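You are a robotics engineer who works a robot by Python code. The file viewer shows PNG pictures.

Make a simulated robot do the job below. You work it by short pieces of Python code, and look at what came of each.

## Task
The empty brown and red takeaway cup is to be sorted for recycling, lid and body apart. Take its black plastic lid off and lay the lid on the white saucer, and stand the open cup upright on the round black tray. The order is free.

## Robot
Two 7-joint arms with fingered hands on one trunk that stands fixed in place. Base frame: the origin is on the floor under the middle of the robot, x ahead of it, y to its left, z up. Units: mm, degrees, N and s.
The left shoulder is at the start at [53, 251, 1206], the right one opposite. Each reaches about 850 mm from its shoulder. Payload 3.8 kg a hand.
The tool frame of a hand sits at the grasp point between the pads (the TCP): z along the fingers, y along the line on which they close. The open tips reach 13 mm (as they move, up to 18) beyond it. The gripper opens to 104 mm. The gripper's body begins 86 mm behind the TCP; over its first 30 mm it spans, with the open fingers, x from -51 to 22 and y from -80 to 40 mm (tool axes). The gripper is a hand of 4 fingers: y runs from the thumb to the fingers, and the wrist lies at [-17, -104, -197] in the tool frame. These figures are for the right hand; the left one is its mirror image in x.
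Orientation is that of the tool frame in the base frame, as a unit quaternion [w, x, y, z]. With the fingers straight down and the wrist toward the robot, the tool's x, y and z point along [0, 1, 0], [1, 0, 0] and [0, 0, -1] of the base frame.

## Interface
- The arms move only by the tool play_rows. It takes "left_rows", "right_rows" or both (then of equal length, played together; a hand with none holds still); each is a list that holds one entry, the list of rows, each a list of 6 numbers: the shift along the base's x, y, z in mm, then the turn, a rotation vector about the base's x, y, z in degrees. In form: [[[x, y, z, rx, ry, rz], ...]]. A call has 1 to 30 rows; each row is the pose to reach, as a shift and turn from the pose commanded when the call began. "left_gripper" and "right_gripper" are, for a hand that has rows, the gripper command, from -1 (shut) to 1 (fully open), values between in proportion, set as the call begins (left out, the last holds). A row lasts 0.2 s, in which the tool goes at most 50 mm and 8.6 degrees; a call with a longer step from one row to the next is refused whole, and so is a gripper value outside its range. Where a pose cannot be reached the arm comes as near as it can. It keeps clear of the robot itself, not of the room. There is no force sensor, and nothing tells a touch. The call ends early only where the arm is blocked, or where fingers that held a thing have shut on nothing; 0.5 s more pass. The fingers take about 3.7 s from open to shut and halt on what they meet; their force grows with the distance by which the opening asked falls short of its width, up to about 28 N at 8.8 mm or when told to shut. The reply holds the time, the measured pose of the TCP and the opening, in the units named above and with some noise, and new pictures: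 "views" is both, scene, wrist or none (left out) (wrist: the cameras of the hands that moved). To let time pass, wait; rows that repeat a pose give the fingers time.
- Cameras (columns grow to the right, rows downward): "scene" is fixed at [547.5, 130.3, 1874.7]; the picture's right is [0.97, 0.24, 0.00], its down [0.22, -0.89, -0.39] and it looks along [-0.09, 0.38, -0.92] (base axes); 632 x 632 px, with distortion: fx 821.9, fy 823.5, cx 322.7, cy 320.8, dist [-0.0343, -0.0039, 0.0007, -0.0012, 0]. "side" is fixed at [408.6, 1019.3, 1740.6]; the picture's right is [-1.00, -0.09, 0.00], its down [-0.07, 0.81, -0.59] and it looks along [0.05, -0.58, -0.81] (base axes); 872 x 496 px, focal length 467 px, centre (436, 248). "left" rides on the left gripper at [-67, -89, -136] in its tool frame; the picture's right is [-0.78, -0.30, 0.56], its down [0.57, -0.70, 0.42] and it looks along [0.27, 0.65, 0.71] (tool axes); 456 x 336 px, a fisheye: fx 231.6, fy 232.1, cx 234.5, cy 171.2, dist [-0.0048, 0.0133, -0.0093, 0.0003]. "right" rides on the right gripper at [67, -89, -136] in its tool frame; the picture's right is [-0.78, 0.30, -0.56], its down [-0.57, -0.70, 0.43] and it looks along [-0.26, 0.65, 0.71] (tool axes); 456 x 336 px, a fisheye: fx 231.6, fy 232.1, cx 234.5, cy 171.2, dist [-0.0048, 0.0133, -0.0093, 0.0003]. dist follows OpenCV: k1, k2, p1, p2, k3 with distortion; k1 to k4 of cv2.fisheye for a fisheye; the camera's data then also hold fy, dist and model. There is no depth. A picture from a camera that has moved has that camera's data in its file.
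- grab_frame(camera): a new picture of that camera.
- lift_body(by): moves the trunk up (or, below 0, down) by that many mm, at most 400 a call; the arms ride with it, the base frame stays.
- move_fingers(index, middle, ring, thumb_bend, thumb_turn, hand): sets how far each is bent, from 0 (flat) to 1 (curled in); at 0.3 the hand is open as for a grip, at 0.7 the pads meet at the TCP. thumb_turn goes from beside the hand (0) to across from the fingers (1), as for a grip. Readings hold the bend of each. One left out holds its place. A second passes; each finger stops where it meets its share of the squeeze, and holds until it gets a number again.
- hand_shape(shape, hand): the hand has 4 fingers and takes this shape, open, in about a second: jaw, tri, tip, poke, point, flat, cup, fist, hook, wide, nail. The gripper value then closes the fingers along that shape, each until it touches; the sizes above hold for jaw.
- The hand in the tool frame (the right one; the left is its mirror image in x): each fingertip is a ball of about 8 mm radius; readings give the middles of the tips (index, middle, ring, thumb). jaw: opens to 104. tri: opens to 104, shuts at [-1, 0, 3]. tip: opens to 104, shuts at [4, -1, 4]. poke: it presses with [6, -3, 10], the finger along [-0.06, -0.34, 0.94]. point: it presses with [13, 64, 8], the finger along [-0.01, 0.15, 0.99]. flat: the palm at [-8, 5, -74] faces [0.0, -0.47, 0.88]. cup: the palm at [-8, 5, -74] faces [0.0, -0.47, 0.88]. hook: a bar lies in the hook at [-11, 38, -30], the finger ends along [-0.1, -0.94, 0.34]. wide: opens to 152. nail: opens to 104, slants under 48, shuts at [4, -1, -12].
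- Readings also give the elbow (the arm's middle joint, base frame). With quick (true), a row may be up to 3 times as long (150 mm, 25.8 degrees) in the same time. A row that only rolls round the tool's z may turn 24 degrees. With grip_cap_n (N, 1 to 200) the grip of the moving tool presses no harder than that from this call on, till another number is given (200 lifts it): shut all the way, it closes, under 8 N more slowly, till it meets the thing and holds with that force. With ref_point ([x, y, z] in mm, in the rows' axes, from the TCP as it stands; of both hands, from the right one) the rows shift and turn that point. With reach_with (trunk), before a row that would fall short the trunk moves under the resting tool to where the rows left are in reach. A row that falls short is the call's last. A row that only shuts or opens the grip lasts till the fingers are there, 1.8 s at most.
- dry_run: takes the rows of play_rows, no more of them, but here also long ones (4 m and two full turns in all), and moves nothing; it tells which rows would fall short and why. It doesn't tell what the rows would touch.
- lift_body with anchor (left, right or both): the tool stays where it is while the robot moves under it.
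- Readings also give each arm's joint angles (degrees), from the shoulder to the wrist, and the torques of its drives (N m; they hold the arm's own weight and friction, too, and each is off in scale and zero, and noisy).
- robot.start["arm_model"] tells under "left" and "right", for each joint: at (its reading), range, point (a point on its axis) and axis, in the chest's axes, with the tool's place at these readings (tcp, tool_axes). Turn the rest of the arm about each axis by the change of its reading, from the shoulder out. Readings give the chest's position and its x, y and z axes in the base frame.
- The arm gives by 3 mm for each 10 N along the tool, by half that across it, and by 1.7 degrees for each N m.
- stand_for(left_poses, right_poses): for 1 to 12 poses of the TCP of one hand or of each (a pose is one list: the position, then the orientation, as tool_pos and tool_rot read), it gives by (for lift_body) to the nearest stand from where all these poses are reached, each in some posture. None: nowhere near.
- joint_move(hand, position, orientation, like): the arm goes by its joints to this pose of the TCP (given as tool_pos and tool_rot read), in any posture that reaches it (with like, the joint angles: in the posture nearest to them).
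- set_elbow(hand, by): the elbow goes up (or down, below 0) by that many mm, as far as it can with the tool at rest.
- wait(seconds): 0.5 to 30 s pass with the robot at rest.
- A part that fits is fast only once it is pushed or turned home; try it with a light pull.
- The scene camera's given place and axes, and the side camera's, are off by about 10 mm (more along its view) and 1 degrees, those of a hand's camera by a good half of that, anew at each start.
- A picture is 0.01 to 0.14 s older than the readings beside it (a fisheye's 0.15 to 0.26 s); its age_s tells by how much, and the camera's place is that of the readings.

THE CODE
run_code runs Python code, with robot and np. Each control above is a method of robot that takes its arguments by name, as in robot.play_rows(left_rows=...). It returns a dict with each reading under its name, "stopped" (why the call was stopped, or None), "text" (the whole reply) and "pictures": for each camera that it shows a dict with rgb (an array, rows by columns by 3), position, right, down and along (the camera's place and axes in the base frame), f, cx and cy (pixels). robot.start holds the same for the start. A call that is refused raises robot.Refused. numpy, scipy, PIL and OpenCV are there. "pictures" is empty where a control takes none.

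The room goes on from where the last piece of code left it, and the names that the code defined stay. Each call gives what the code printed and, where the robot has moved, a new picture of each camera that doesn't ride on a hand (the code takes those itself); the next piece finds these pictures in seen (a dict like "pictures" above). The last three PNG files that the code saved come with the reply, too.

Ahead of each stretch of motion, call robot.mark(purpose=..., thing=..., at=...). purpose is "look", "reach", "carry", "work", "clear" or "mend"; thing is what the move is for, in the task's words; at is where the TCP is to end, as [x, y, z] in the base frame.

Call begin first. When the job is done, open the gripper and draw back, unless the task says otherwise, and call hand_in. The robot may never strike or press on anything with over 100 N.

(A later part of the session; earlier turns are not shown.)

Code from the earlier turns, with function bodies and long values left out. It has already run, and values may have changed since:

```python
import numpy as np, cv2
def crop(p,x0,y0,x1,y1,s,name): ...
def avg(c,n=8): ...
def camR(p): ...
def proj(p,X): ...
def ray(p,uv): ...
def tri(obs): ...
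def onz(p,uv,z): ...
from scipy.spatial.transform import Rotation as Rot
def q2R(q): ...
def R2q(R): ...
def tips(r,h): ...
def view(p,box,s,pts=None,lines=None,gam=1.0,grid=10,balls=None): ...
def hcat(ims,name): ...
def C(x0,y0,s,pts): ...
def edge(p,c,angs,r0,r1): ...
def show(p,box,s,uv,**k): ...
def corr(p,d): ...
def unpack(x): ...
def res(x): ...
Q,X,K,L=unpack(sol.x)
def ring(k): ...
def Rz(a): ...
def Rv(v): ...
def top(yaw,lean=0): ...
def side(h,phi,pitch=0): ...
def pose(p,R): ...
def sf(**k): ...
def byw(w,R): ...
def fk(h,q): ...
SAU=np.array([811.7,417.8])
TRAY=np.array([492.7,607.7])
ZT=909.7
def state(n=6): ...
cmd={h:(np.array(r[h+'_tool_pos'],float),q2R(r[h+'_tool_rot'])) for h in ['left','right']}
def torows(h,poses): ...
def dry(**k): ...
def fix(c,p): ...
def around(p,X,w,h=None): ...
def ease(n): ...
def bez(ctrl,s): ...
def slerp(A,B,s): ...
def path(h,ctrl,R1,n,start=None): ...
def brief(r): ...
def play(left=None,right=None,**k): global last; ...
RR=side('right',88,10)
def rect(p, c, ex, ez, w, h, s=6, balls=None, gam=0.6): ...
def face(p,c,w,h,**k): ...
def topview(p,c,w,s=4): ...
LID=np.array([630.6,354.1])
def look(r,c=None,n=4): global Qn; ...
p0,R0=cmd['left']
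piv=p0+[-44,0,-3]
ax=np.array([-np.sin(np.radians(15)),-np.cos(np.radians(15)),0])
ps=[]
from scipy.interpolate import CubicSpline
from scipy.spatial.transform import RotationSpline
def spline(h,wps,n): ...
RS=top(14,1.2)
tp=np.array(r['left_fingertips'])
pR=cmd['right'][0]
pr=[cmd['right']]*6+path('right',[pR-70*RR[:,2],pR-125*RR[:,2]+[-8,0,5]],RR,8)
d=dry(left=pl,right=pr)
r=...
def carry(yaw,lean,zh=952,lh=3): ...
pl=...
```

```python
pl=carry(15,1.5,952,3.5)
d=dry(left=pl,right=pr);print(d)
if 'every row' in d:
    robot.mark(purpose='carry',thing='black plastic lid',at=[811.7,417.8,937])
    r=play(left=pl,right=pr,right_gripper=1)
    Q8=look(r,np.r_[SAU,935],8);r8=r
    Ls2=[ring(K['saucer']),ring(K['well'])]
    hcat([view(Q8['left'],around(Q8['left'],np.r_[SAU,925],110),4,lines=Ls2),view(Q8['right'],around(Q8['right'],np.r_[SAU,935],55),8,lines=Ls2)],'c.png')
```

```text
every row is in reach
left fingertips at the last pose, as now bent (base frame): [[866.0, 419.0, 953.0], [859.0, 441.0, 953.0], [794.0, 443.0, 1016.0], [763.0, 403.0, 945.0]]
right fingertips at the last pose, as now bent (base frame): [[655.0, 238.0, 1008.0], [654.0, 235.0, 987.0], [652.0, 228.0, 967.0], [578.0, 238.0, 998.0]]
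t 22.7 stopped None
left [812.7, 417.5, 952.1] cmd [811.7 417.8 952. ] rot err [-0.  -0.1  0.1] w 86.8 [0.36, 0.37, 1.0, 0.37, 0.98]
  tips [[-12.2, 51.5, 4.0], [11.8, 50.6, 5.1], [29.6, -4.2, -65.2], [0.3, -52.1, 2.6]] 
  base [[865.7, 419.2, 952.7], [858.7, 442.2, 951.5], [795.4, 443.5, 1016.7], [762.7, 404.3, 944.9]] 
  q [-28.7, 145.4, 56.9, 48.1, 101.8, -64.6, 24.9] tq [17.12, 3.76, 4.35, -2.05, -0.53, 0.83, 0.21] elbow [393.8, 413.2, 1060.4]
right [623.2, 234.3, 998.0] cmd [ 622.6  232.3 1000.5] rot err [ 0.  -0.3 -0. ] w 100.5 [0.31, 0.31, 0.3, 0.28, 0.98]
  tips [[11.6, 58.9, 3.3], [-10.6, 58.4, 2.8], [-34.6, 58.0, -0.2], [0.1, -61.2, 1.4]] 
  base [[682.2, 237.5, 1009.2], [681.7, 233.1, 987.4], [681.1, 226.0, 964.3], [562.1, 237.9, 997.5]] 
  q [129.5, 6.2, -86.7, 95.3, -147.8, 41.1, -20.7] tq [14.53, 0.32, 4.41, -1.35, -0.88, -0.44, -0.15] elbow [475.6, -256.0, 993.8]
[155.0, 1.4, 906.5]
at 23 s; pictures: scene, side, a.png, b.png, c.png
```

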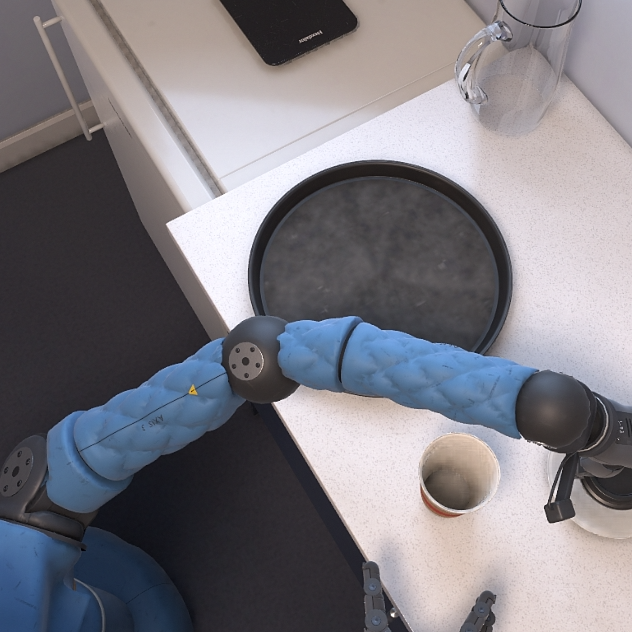

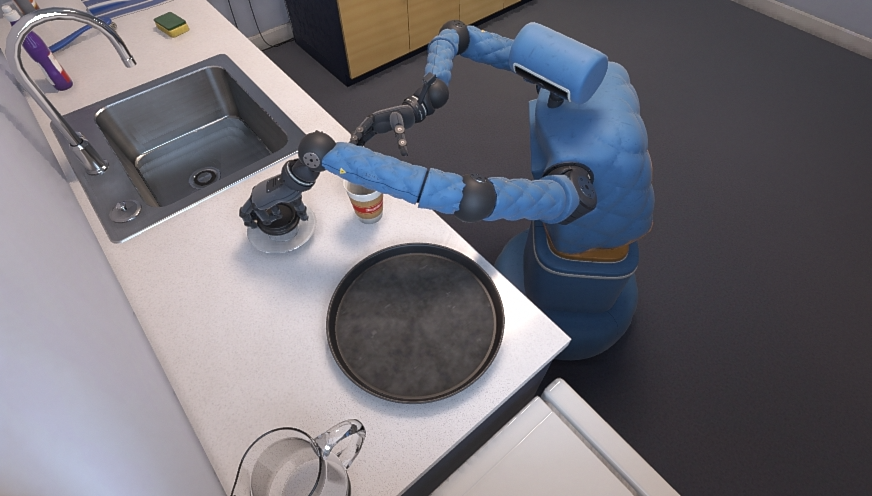

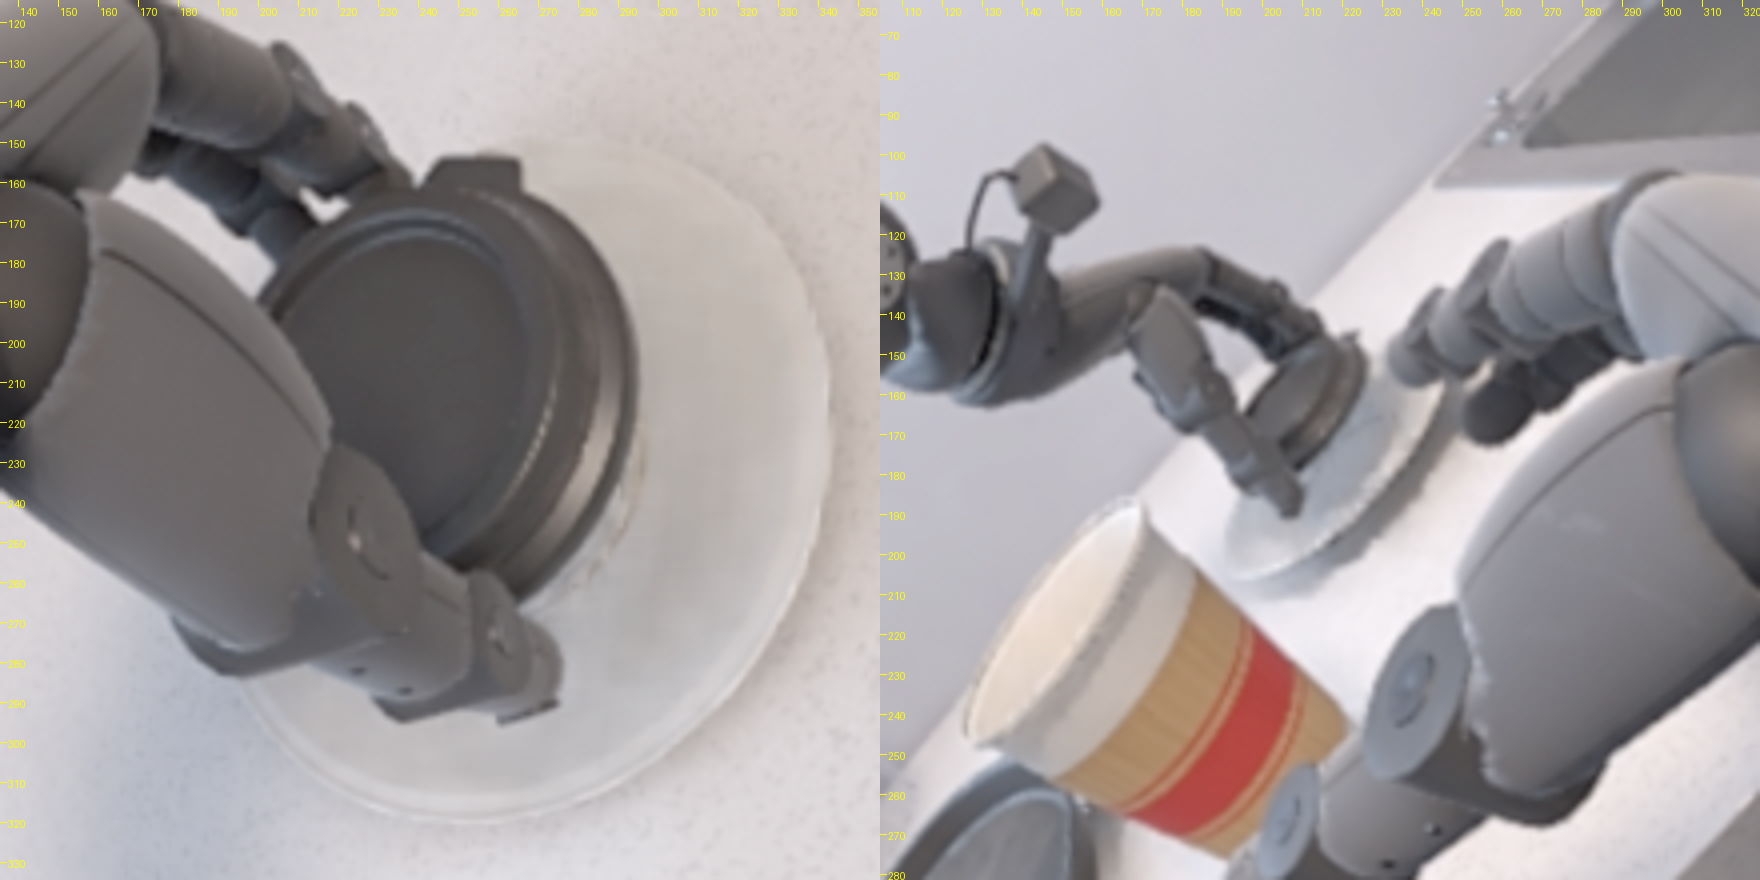

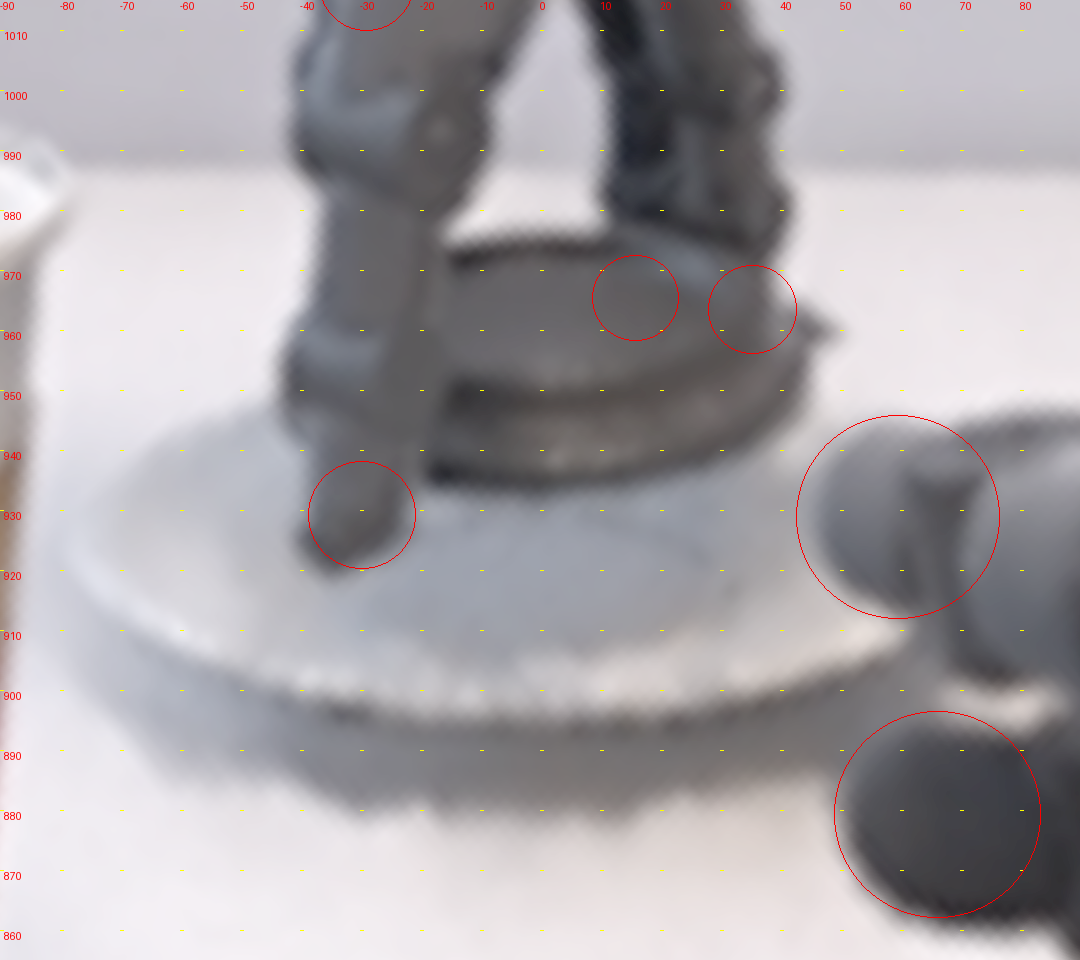

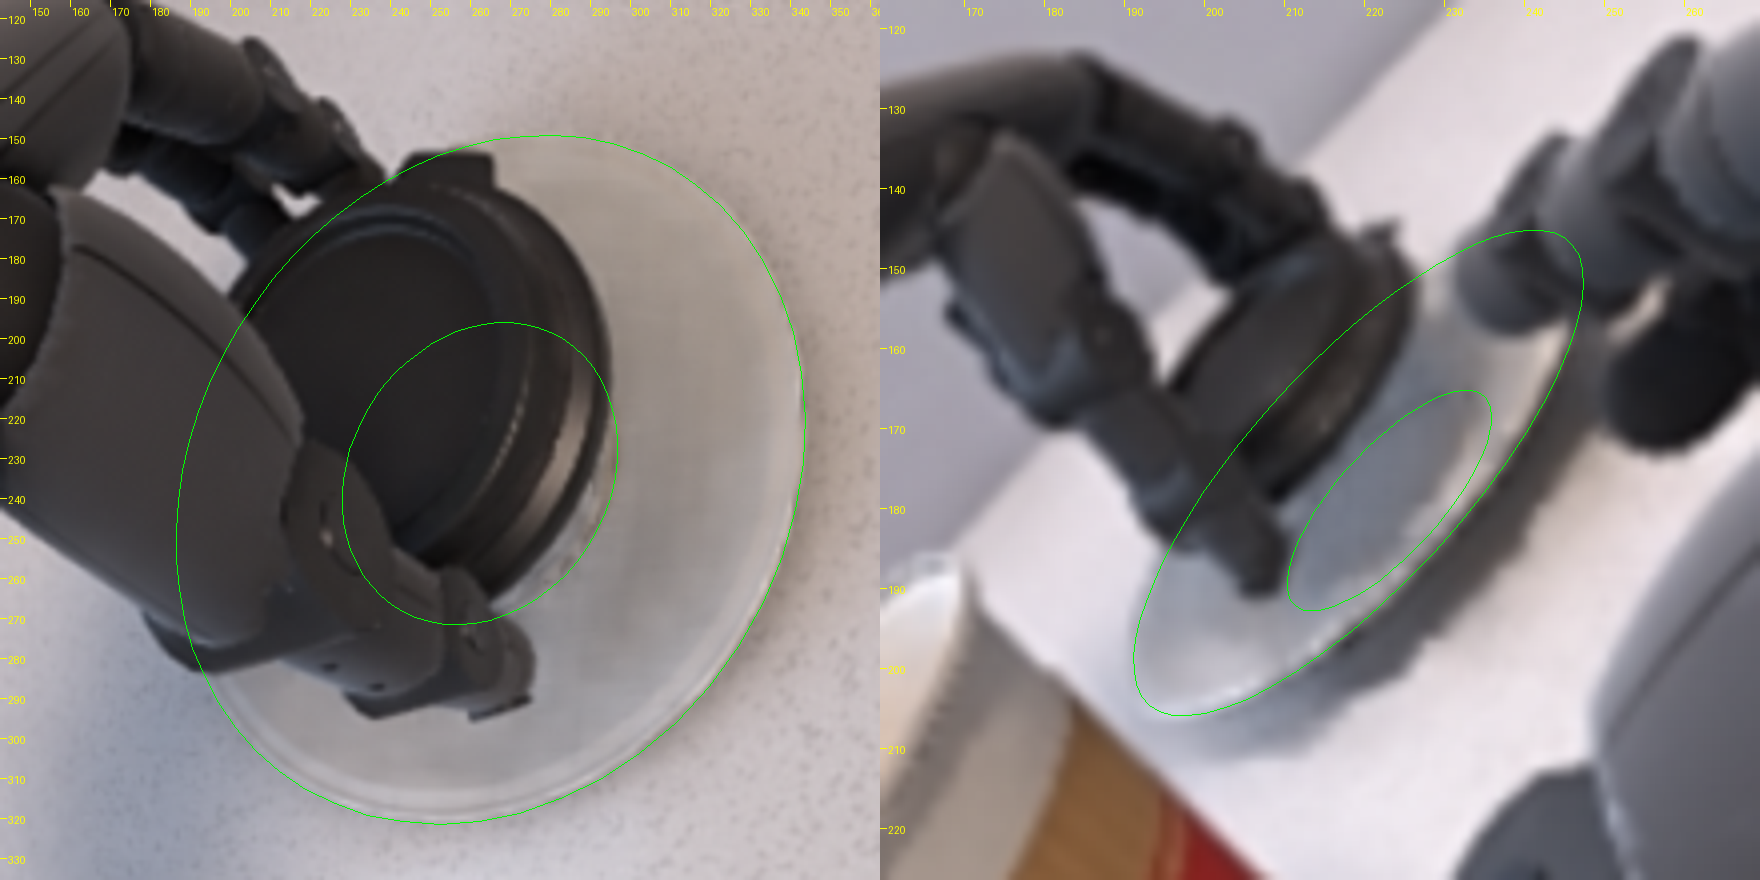

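```python
RS=top(15,1.5)
pl=path('left',[np.r_[SAU-[0.8,0],936.3]],RS,4)
d=dry(left=pl);print(d)
if 'every row' in d:
    r=play(left=pl)
    if r['stopped'] is None and np.linalg.norm(np.array(r['left_tool_pos'])-cmd['left'][0])<5:
        robot.mark(purpose='clear',thing='black plastic lid',at=[811,418,938])
        r=play(left=[cmd['left'],(cmd['left'][0]+[0,0,0.7],RS),(cmd['left'][0]+[0,0,1.5],RS)],left_gripper=0.87)
    Q9=look(r,np.r_[SAU,935],6);r9=r
    Ls2=[ring(K['saucer']),ring(K['well']),ring([*LID,1020,41.5])]
    hcat([view(Q9['left'],around(Q9['left'],np.r_[SAU,925],110),4,lines=Ls2),view(Q9['scene'],around(Q9['scene'],np.r_[LID,1020],55),8,lines=Ls2)],'c.png')
```

```text
every row is in reach
left fingertips at the last pose, as now bent (base frame): [[865.0, 419.0, 934.0], [858.0, 440.0, 934.0], [798.0, 444.0, 1002.0], [762.0, 403.0, 932.0]]
t 24.0 stopped None
left [813.3, 417.1, 938.0] cmd [810.9 417.8 936.3] rot err [0.2 0.3 0.2] w 86.8 [0.36, 0.37, 1.0, 0.37, 0.98]
  tips [[-12.2, 51.5, 4.0], [11.8, 50.6, 5.1], [29.6, -4.2, -65.2], [0.3, -52.1, 2.6]] 
  base [[866.3, 418.9, 935.1], [859.1, 441.8, 934.1], [800.2, 443.9, 1003.2], [763.0, 403.8, 934.3]] 
  q [-34.6, 146.2, 67.4, 42.5, 96.3, -70.9, 21.8] tq [17.76, 3.18, 3.94, -1.11, -0.39, 0.76, 0.19] elbow [412.5, 406.8, 1042.9]
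right [625.1, 234.1, 998.3] cmd [ 622.6  232.3 1000.5] rot err [ 0.  -0.3 -0. ] w 100.5 [0.31, 0.31, 0.3, 0.28, 0.98]
  tips [[11.6, 58.9, 3.3], [-10.6, 58.4, 2.8], [-34.6, 58.0, -0.2], [0.1, -61.2, 1.4]] 
  base [[684.1, 237.3, 1009.5], [683.6, 232.9, 987.7], [683.0, 225.8, 964.6], [564.0, 237.7, 997.8]] 
  q [129.6, 6.2, -86.6, 95.2, -147.6, 41.0, -20.7] tq [15.79, 0.48, 4.45, -1.18, -0.81, -0.32, -0.06] elbow [479.0, -253.8, 991.6]
[154.0, 1.2, 906.7]
t 28.2 stopped None
left [812.6, 415.8, 938.7] cmd [810.9 417.8 937.8] rot err [0.2 0.4 0.2] w 97.0 [0.34, 0.33, 0.96, 0.33, 0.98]
  tips [[-12.4, 55.5, 3.7], [11.0, 56.5, 3.7], [29.7, -7.5, -55.0], [-0.2, -58.1, 1.9]] 
  base [[869.5, 418.4, 936.1], [864.3, 441.3, 936.2], [796.6, 441.9, 993.7], [756.6, 400.4, 935.6]] 
  q [-34.4, 146.4, 67.4, 42.2, 96.4, -71.0, 21.7] tq [17.46, 3.68, 4.37, -1.41, -0.35, 0.71, 0.12] elbow [409.9, 406.5, 1040.9]
right [625.0, 234.2, 998.3] cmd [ 622.6  232.3 1000.5] rot err [ 0.  -0.3 -0. ] w 100.5 [0.31, 0.31, 0.3, 0.28, 0.98]
  tips [[11.6, 58.9, 3.3], [-10.6, 58.4, 2.8], [-34.6, 58.0, -0.2], [0.1, -61.2, 1.4]] 
  base [[684.0, 237.4, 1009.5], [683.5, 233.0, 987.7], [682.9, 225.9, 964.6], [563.9, 237.8, 997.8]] 
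  q [129.6, 6.2, -86.7, 95.3, -147.6, 41.0, -20.7] tq [15.19, 0.43, 4.62, -1.11, -0.84, -0.31, -0.03] elbow [479.0, -253.8, 991.6]
[154.0, 1.2, 906.7]
at 28 s; pictures: scene, side, a.png, b.png, c.png
```

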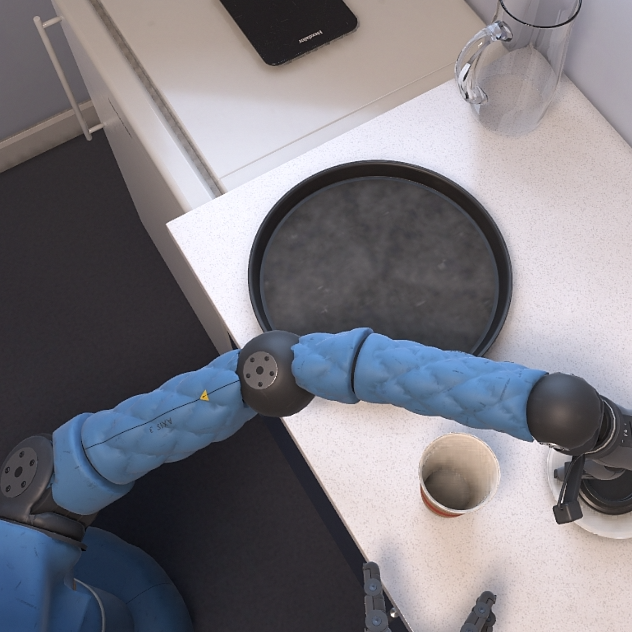

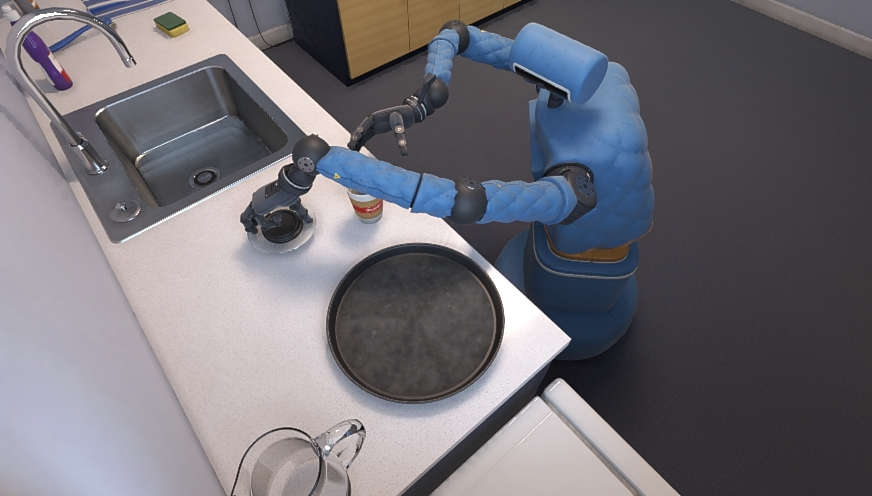

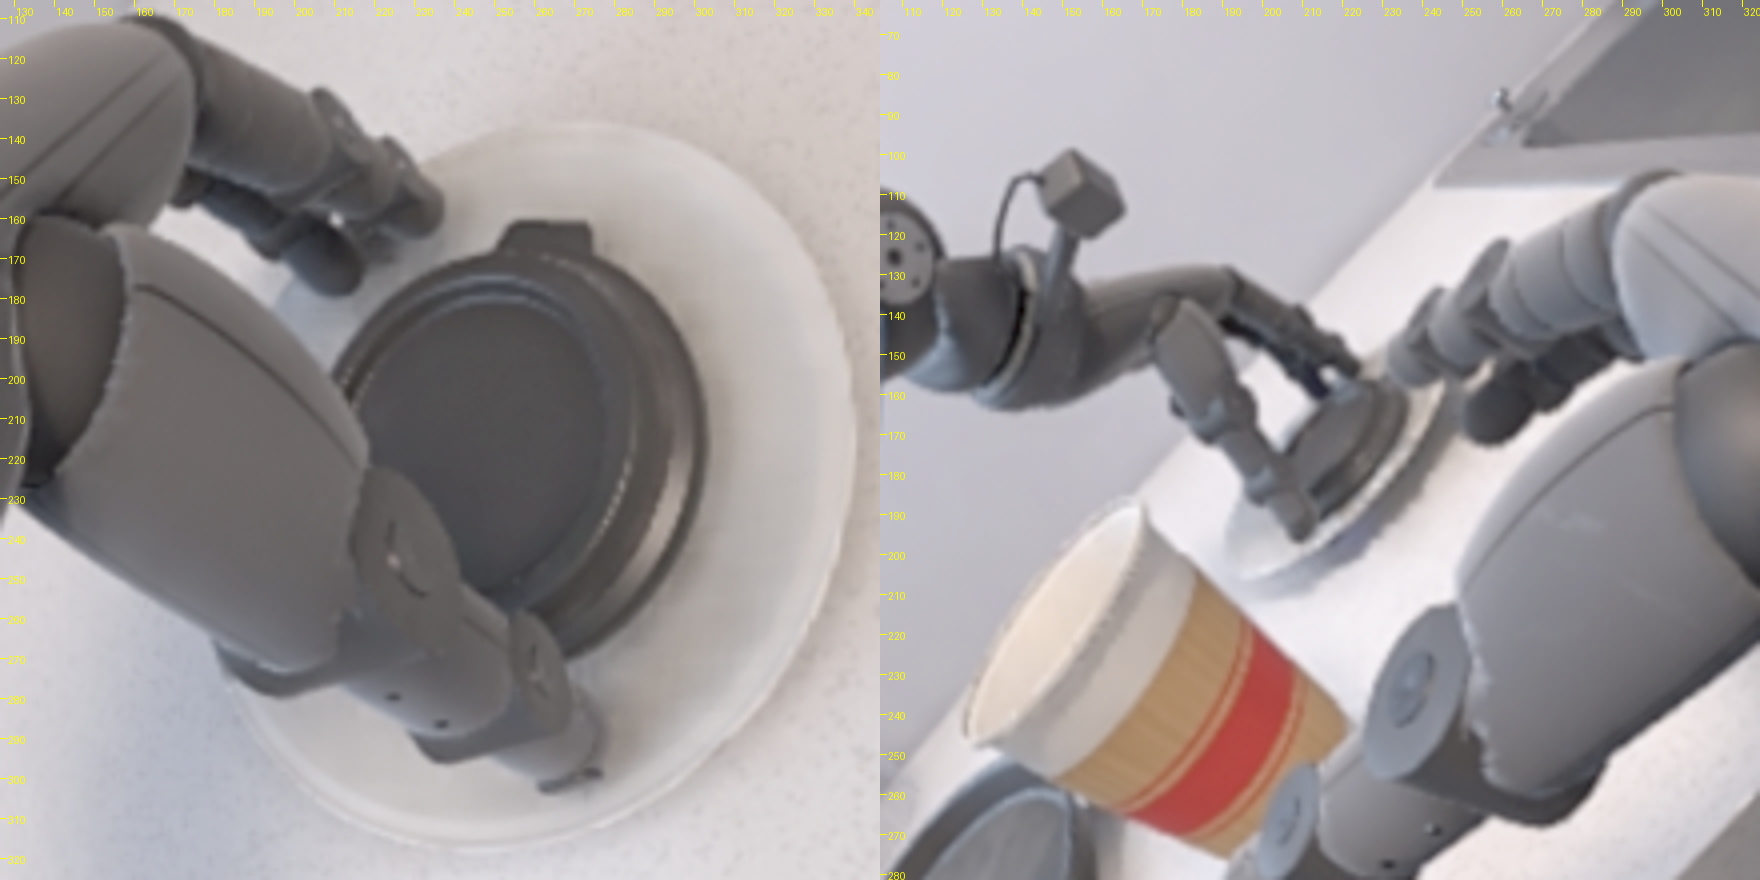

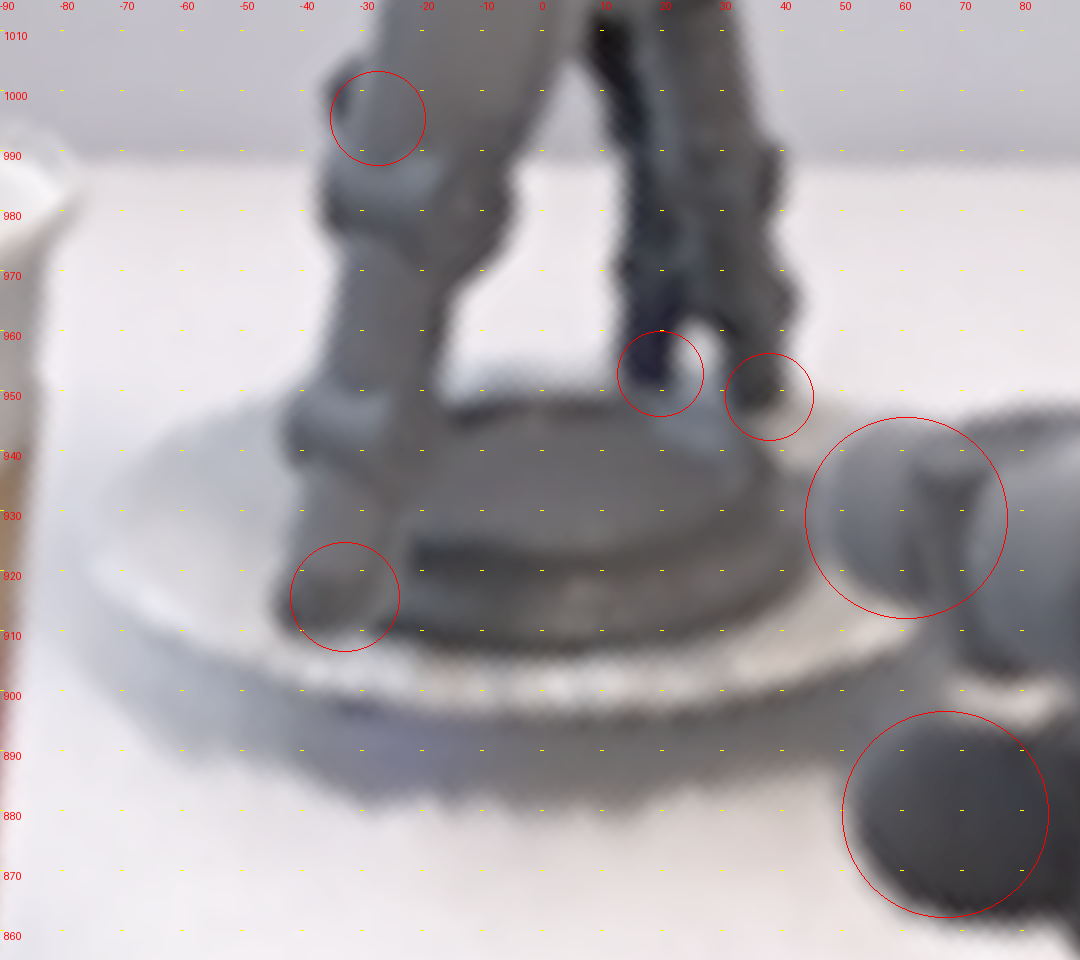

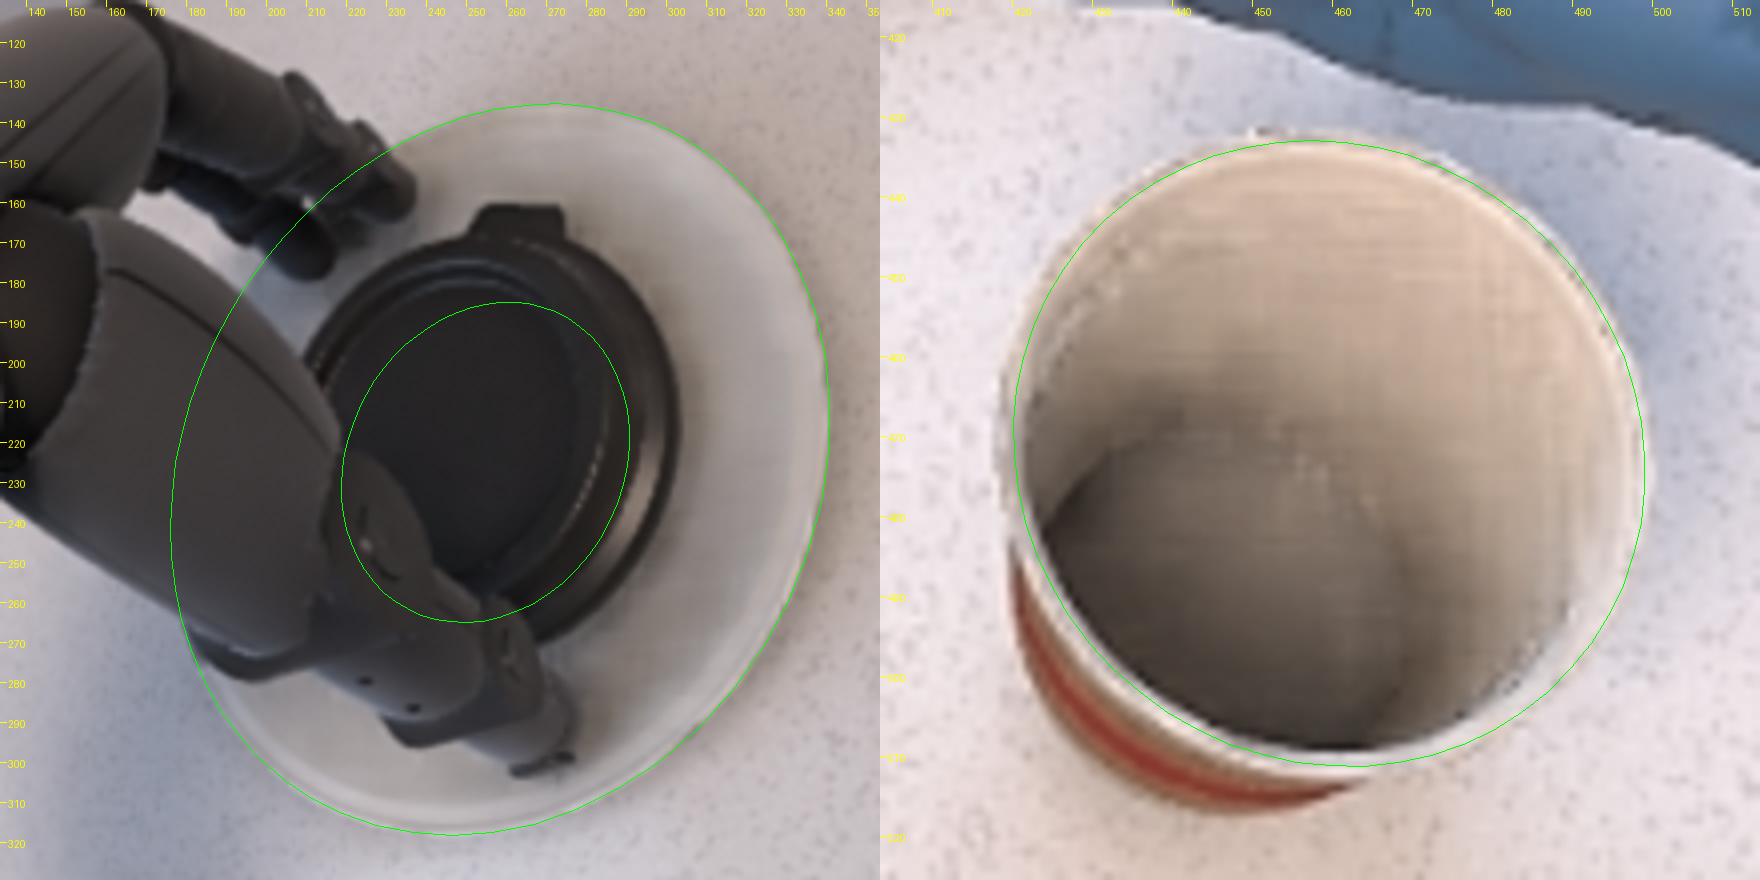

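```python
CUP2=np.array([630.3,354.1]);RC=top(15,0.8)
pl=spline('left',[([808,417,965],top(15,6)),([783,408,1015],top(15,10)),([715,383,1062],top(15,9)),([660,363,1066],top(15,4)),(np.r_[CUP2,1048],RC)],13)
tp=np.array(r['left_fingertips'])
for p,R in pl:
    t=R@tp[3]+p;print(p,'thumb r,z',round(np.linalg.norm(t[:2]-CUP2),1),round(t[2],1))
d=dry(left=pl+[(np.r_[CUP2,1018.5],RC)]);print(d)
if 'every row' in d:
    robot.mark(purpose='reach',thing='open cup',at=[630.3,354.1,1018.5])
    r=play(left=pl)
    e=np.array(r['left_tool_pos'])-cmd['left'][0]
    if r['stopped'] is None and np.linalg.norm(e)<5:
        r=play(left=path('left',[np.r_[CUP2-.5*e[:2],1018.0]],RC,4),left_gripper=1)
    Q10=look(r,np.r_[CUP2,1015],4)
```

```text
[810.3 417.7 947.1] thumb r,z 133.2 942.1
[808.6 417.2 961.7] thumb r,z 131.7 954.3
[803.5 415.4 980.3] thumb r,z 126.7 970.5
[ 793.2  411.7 1000.7] thumb r,z 116.1 989.4
[ 778.   406.2 1020.8] thumb r,z 100.0 1008.6
[ 758.9  399.2 1038.4] thumb r,z 79.7 1026.0
[ 736.6  391.  1052.6] thumb r,z 55.9 1040.6
[ 712.4  382.  1062.9] thumb r,z 29.9 1052.1
[ 688.2  373.  1068.5] thumb r,z 4.5 1059.7
[ 666.8  365.3 1067.8] thumb r,z 19.7 1061.2
[ 649.9  359.8 1061.4] thumb r,z 37.5 1056.5
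[ 637.7  356.2 1053.5] thumb r,z 50.3 1049.9
[ 630.3  354.1 1048. ] thumb r,z 58.1 1045.3
every row is in reach
left fingertips at the last pose, as now bent (base frame): [[688.0, 356.0, 1016.0], [682.0, 378.0, 1016.0], [616.0, 380.0, 1074.0], [575.0, 338.0, 1016.0]]
t 31.1 stopped None
left [629.3, 352.5, 1047.8] cmd [ 630.3  354.1 1048. ] rot err [0.2 0.  0.3] w 97.0 [0.33, 0.33, 0.95, 0.33, 0.98]
  tips [[-12.4, 55.5, 3.7], [11.0, 55.3, 3.3], [30.2, -6.4, -53.9], [-0.2, -58.1, 1.9]] 
  base [[686.2, 355.2, 1044.9], [679.8, 377.7, 1045.4], [614.5, 379.5, 1101.7], [573.3, 337.0, 1045.0]] 
  q [-9.1, 130.8, 70.6, 84.8, 95.4, -92.8, 45.0] tq [11.35, 6.64, 5.45, -2.35, -0.6, 0.49, 0.16] elbow [303.1, 475.8, 1091.0]
right [624.9, 234.2, 998.3] cmd [ 622.6  232.3 1000.5] rot err [ 0.  -0.3 -0. ] w 100.5 [0.31, 0.31, 0.3, 0.28, 0.98]
  tips [[11.6, 58.9, 3.3], [-10.6, 58.4, 2.8], [-34.6, 58.0, -0.2], [0.1, -61.2, 1.4]] 
  base [[683.9, 237.4, 1009.5], [683.4, 233.0, 987.7], [682.8, 225.9, 964.6], [563.8, 237.8, 997.8]] 
  q [129.5, 6.2, -86.7, 95.2, -147.6, 40.9, -20.8] tq [15.11, 1.09, 4.82, -1.32, -0.82, -0.3, -0.06] elbow [479.2, -256.8, 992.6]
[154.2, 1.2, 906.0]
t 32.3 stopped None
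left [630.8, 355.0, 1017.9] cmd [ 630.8  354.9 1018. ] rot err [ 0.3 -0.1  0.3] w 103.3 [0.3, 0.31, 0.95, 0.3, 0.97]
  tips [[-12.7, 59.4, 3.2], [10.6, 59.4, 3.8], [30.2, -6.4, -53.9], [0.5, -60.8, 0.5]] 
  base [[691.5, 358.4, 1015.6], [685.4, 380.9, 1015.1], [615.9, 382.0, 1071.8], [572.0, 339.5, 1016.4]] 
  q [-10.1, 128.0, 69.1, 90.3, 94.1, -90.3, 47.9] tq [11.01, 5.93, 5.57, -2.33, -0.78, 0.59, 0.17] elbow [296.8, 489.5, 1077.1]
right [625.0, 234.2, 998.3] cmd [ 622.6  232.3 1000.5] rot err [ 0.  -0.3 -0. ] w 100.5 [0.31, 0.31, 0.3, 0.28, 0.98]
  tips [[11.6, 58.9, 3.3], [-10.6, 58.4, 2.8], [-34.6, 58.0, -0.2], [0.1, -61.2, 1.4]] 
  base [[684.0, 237.4, 1009.5], [683.5, 233.0, 987.7], [682.9, 225.9, 964.6], [563.9, 237.8, 997.8]] 
  q [129.5, 6.3, -86.7, 95.2, -147.6, 41.0, -20.8] tq [15.33, 0.94, 4.9, -1.24, -0.88, -0.34, -0.06] elbow [479.2, -256.8, 992.6]
[154.3, 1.2, 906.0]
at 32 s; pictures: scene, side, a.png, b.png
```

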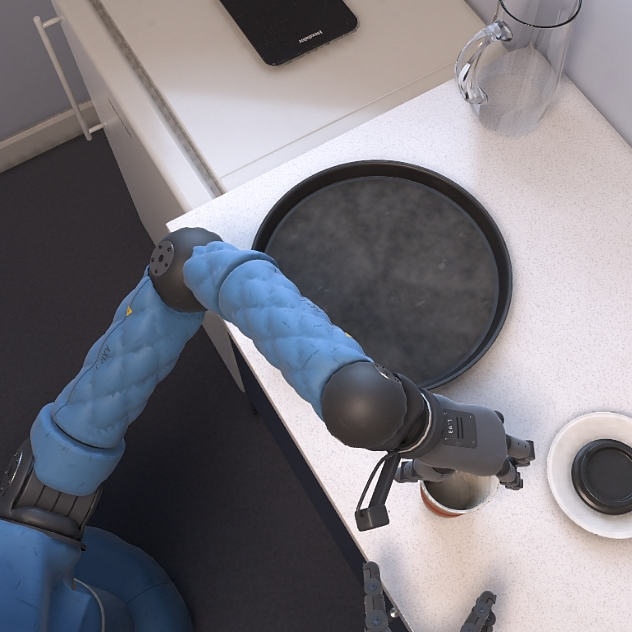

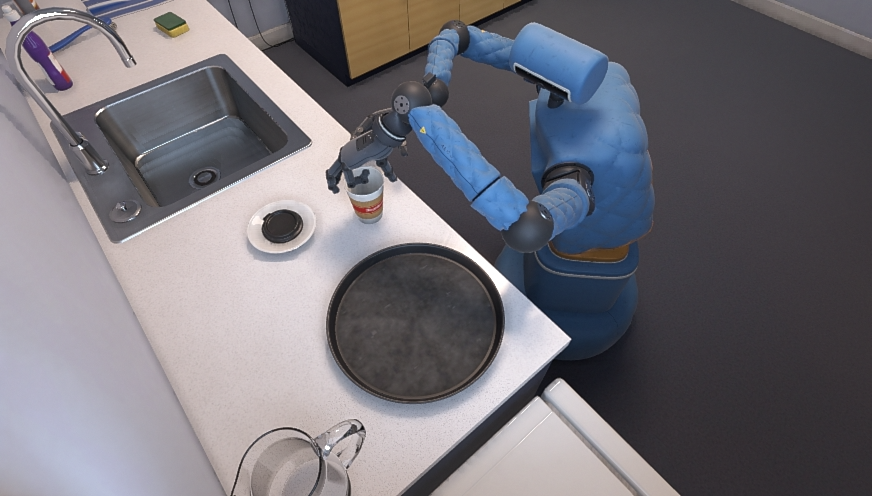

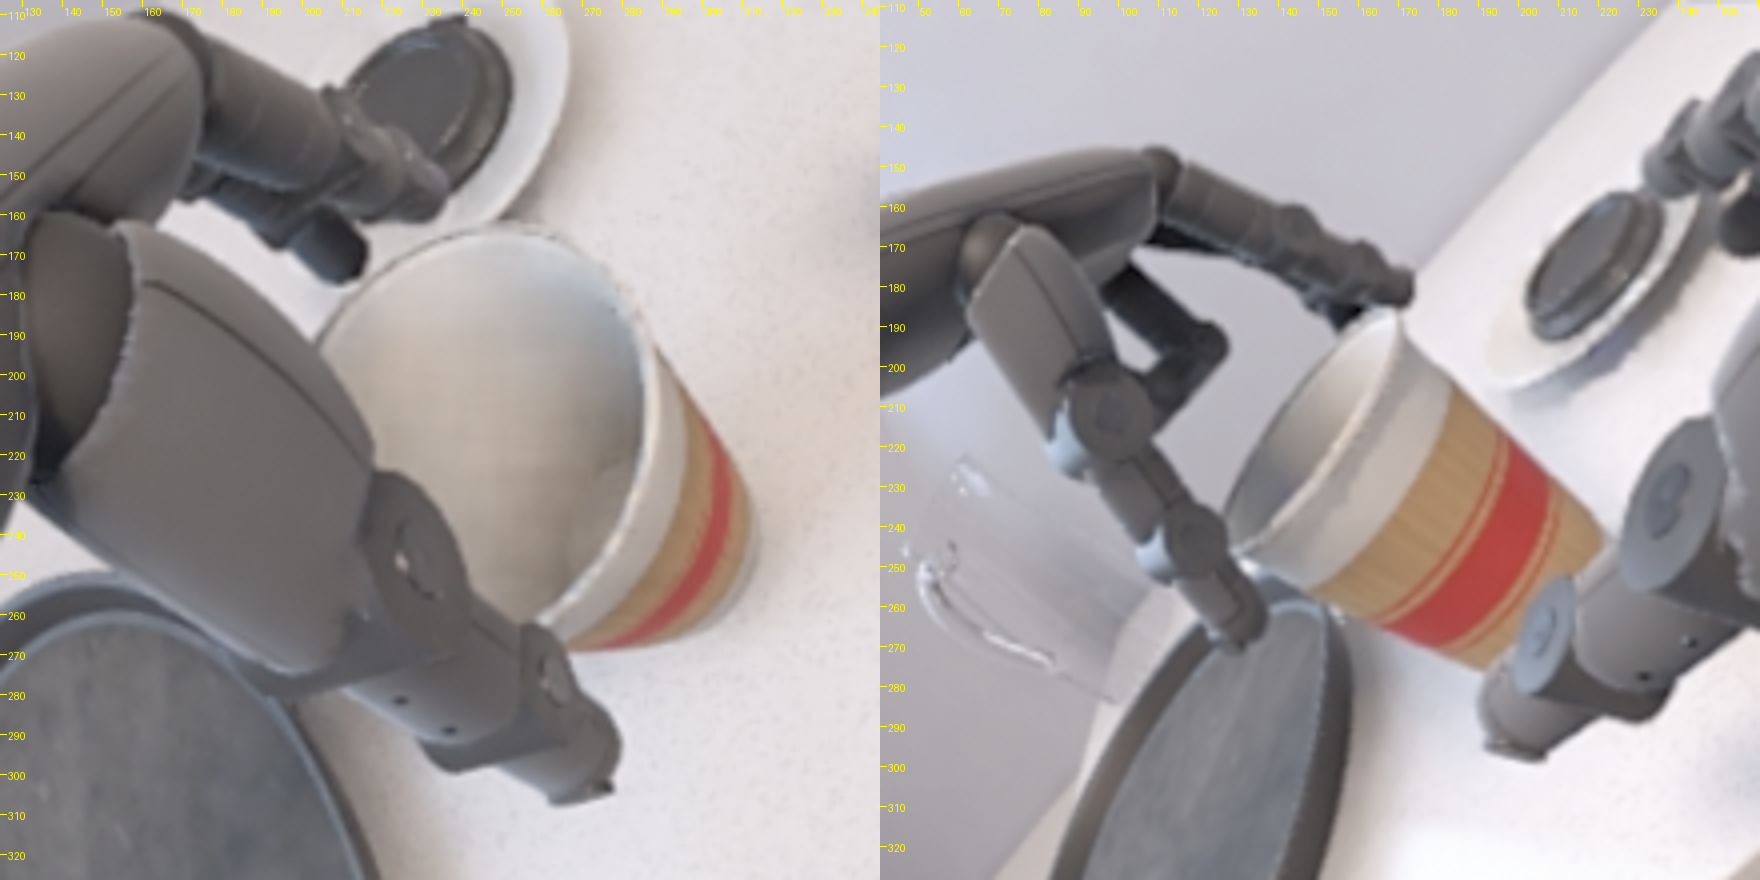

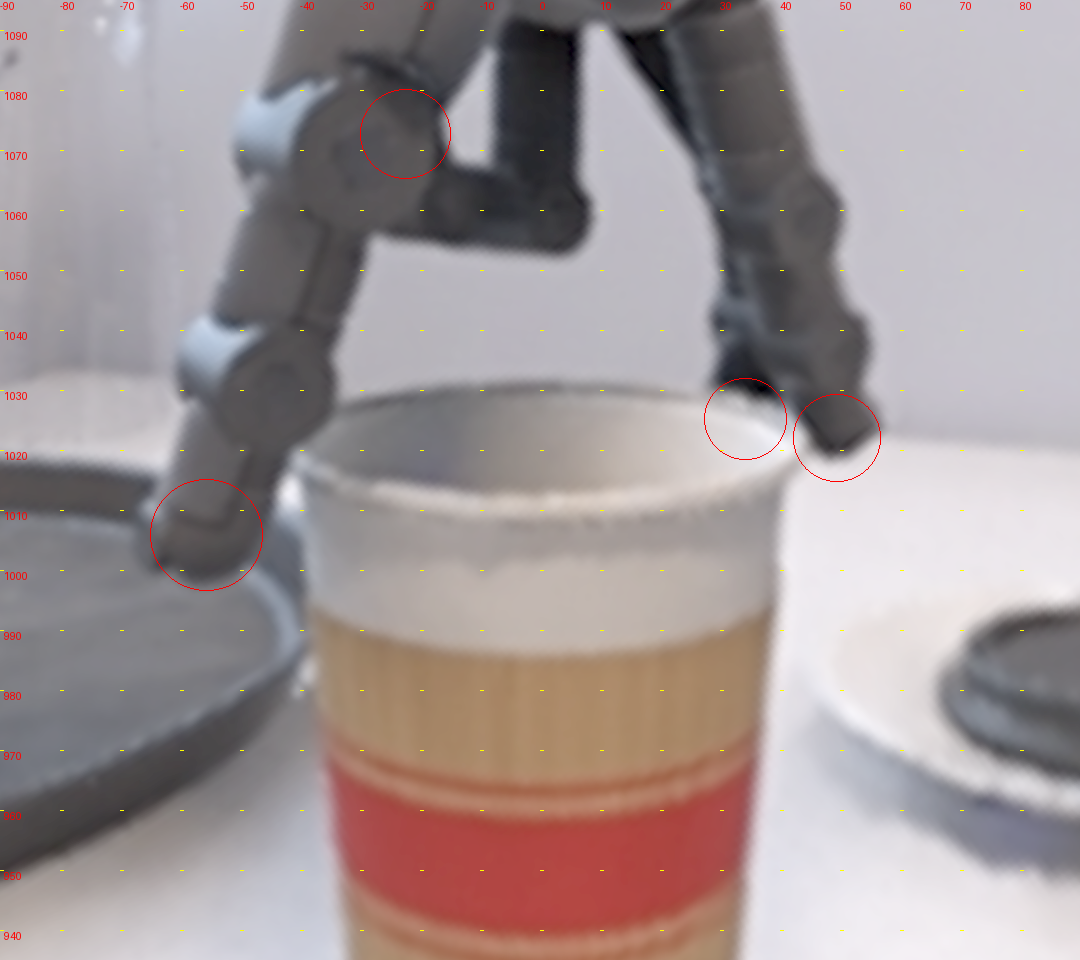

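```python
r=play(left=[cmd['left']],left_gripper=-1,grip_cap_n=5)
Q11=look(r,np.r_[CUP2,990],4);r11=r
zg=r['left_tool_pos'][2]
TGT=TRAY+[8,-15];RT=top(35,0.8)
def totray(): return spline('left',[([627,360,zg+30],top(15.5,.8)),([606,402,zg+58],top(19,.8)),([555,495,zg+60],top(27,.8)),([512,572,zg+42],top(33.5,.8)),(np.r_[TGT,zg+16],RT)],14)
pl=totray()
for p,R in pl: print(p,round(np.linalg.norm(p[:2]-TRAY)),round(p[2]-zg+ZT))
print(dry(left=pl+[(np.r_[TGT,zg+3],RT)]))
```

```text
t 34.0 stopped None
left [630.8, 354.8, 1018.0] cmd [ 630.8  354.9 1018. ] rot err [ 0.3 -0.1  0.3] w 75.8 [0.41, 0.41, 0.99, 0.41, 0.99]
  tips [[-11.1, 44.8, 3.9], [10.7, 44.6, 4.6], [30.6, -6.7, -60.7], [0.0, -47.0, 2.6]] 
  base [[677.0, 355.9, 1014.8], [671.1, 376.9, 1014.2], [615.4, 382.0, 1078.7], [585.5, 342.4, 1014.6]] 
  q [-10.1, 128.0, 69.1, 90.3, 94.1, -90.2, 47.8] tq [11.23, 6.15, 6.05, -2.34, -0.75, 0.56, 0.13] elbow [296.8, 489.5, 1077.1]
right [625.0, 234.2, 998.3] cmd [ 622.6  232.3 1000.5] rot err [ 0.  -0.3 -0. ] w 100.5 [0.31, 0.31, 0.3, 0.28, 0.98]
  tips [[11.6, 58.9, 3.3], [-10.6, 58.4, 2.8], [-34.6, 58.0, -0.2], [0.1, -61.2, 1.4]] 
  base [[684.0, 237.4, 1009.5], [683.5, 233.0, 987.7], [682.9, 225.9, 964.6], [563.9, 237.8, 997.8]] 
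  q [129.5, 6.3, -86.7, 95.2, -147.6, 41.0, -20.8] tq [15.63, 0.72, 4.69, -1.02, -0.91, -0.37, -0.07] elbow [479.2, -256.8, 992.6]
[154.3, 1.2, 906.0]
[ 630.   355.6 1028.4] 287 920
[ 627.9  358.4 1043.8] 284 936
[ 622.5  368.6 1059.6] 272 951
[ 612.6  388.8 1071.6] 250 963
[ 599.9  414.  1078.7] 221 970
[ 586.1  439.8 1081. ] 192 973
[ 571.5  465.9 1080.1] 162 972
[ 556.4  492.5 1078.1] 132 970
[ 541.2  519.4 1076.8] 101 968
[ 527.5  544.  1073.4] 73 965
[ 516.5  563.9 1065.8] 50 957
[ 508.7  578.  1054.1] 34 946
[ 503.7  587.2 1042.1] 23 934
[ 500.7  592.7 1034. ] 17 926
every row is in reach
left fingertips at the last pose, as now bent (base frame): [[545.0, 608.0, 1018.0], [532.0, 626.0, 1018.0], [478.0, 611.0, 1081.0], [463.0, 565.0, 1018.0]]
at 34 s; pictures: scene, side, a.png, b.png
```

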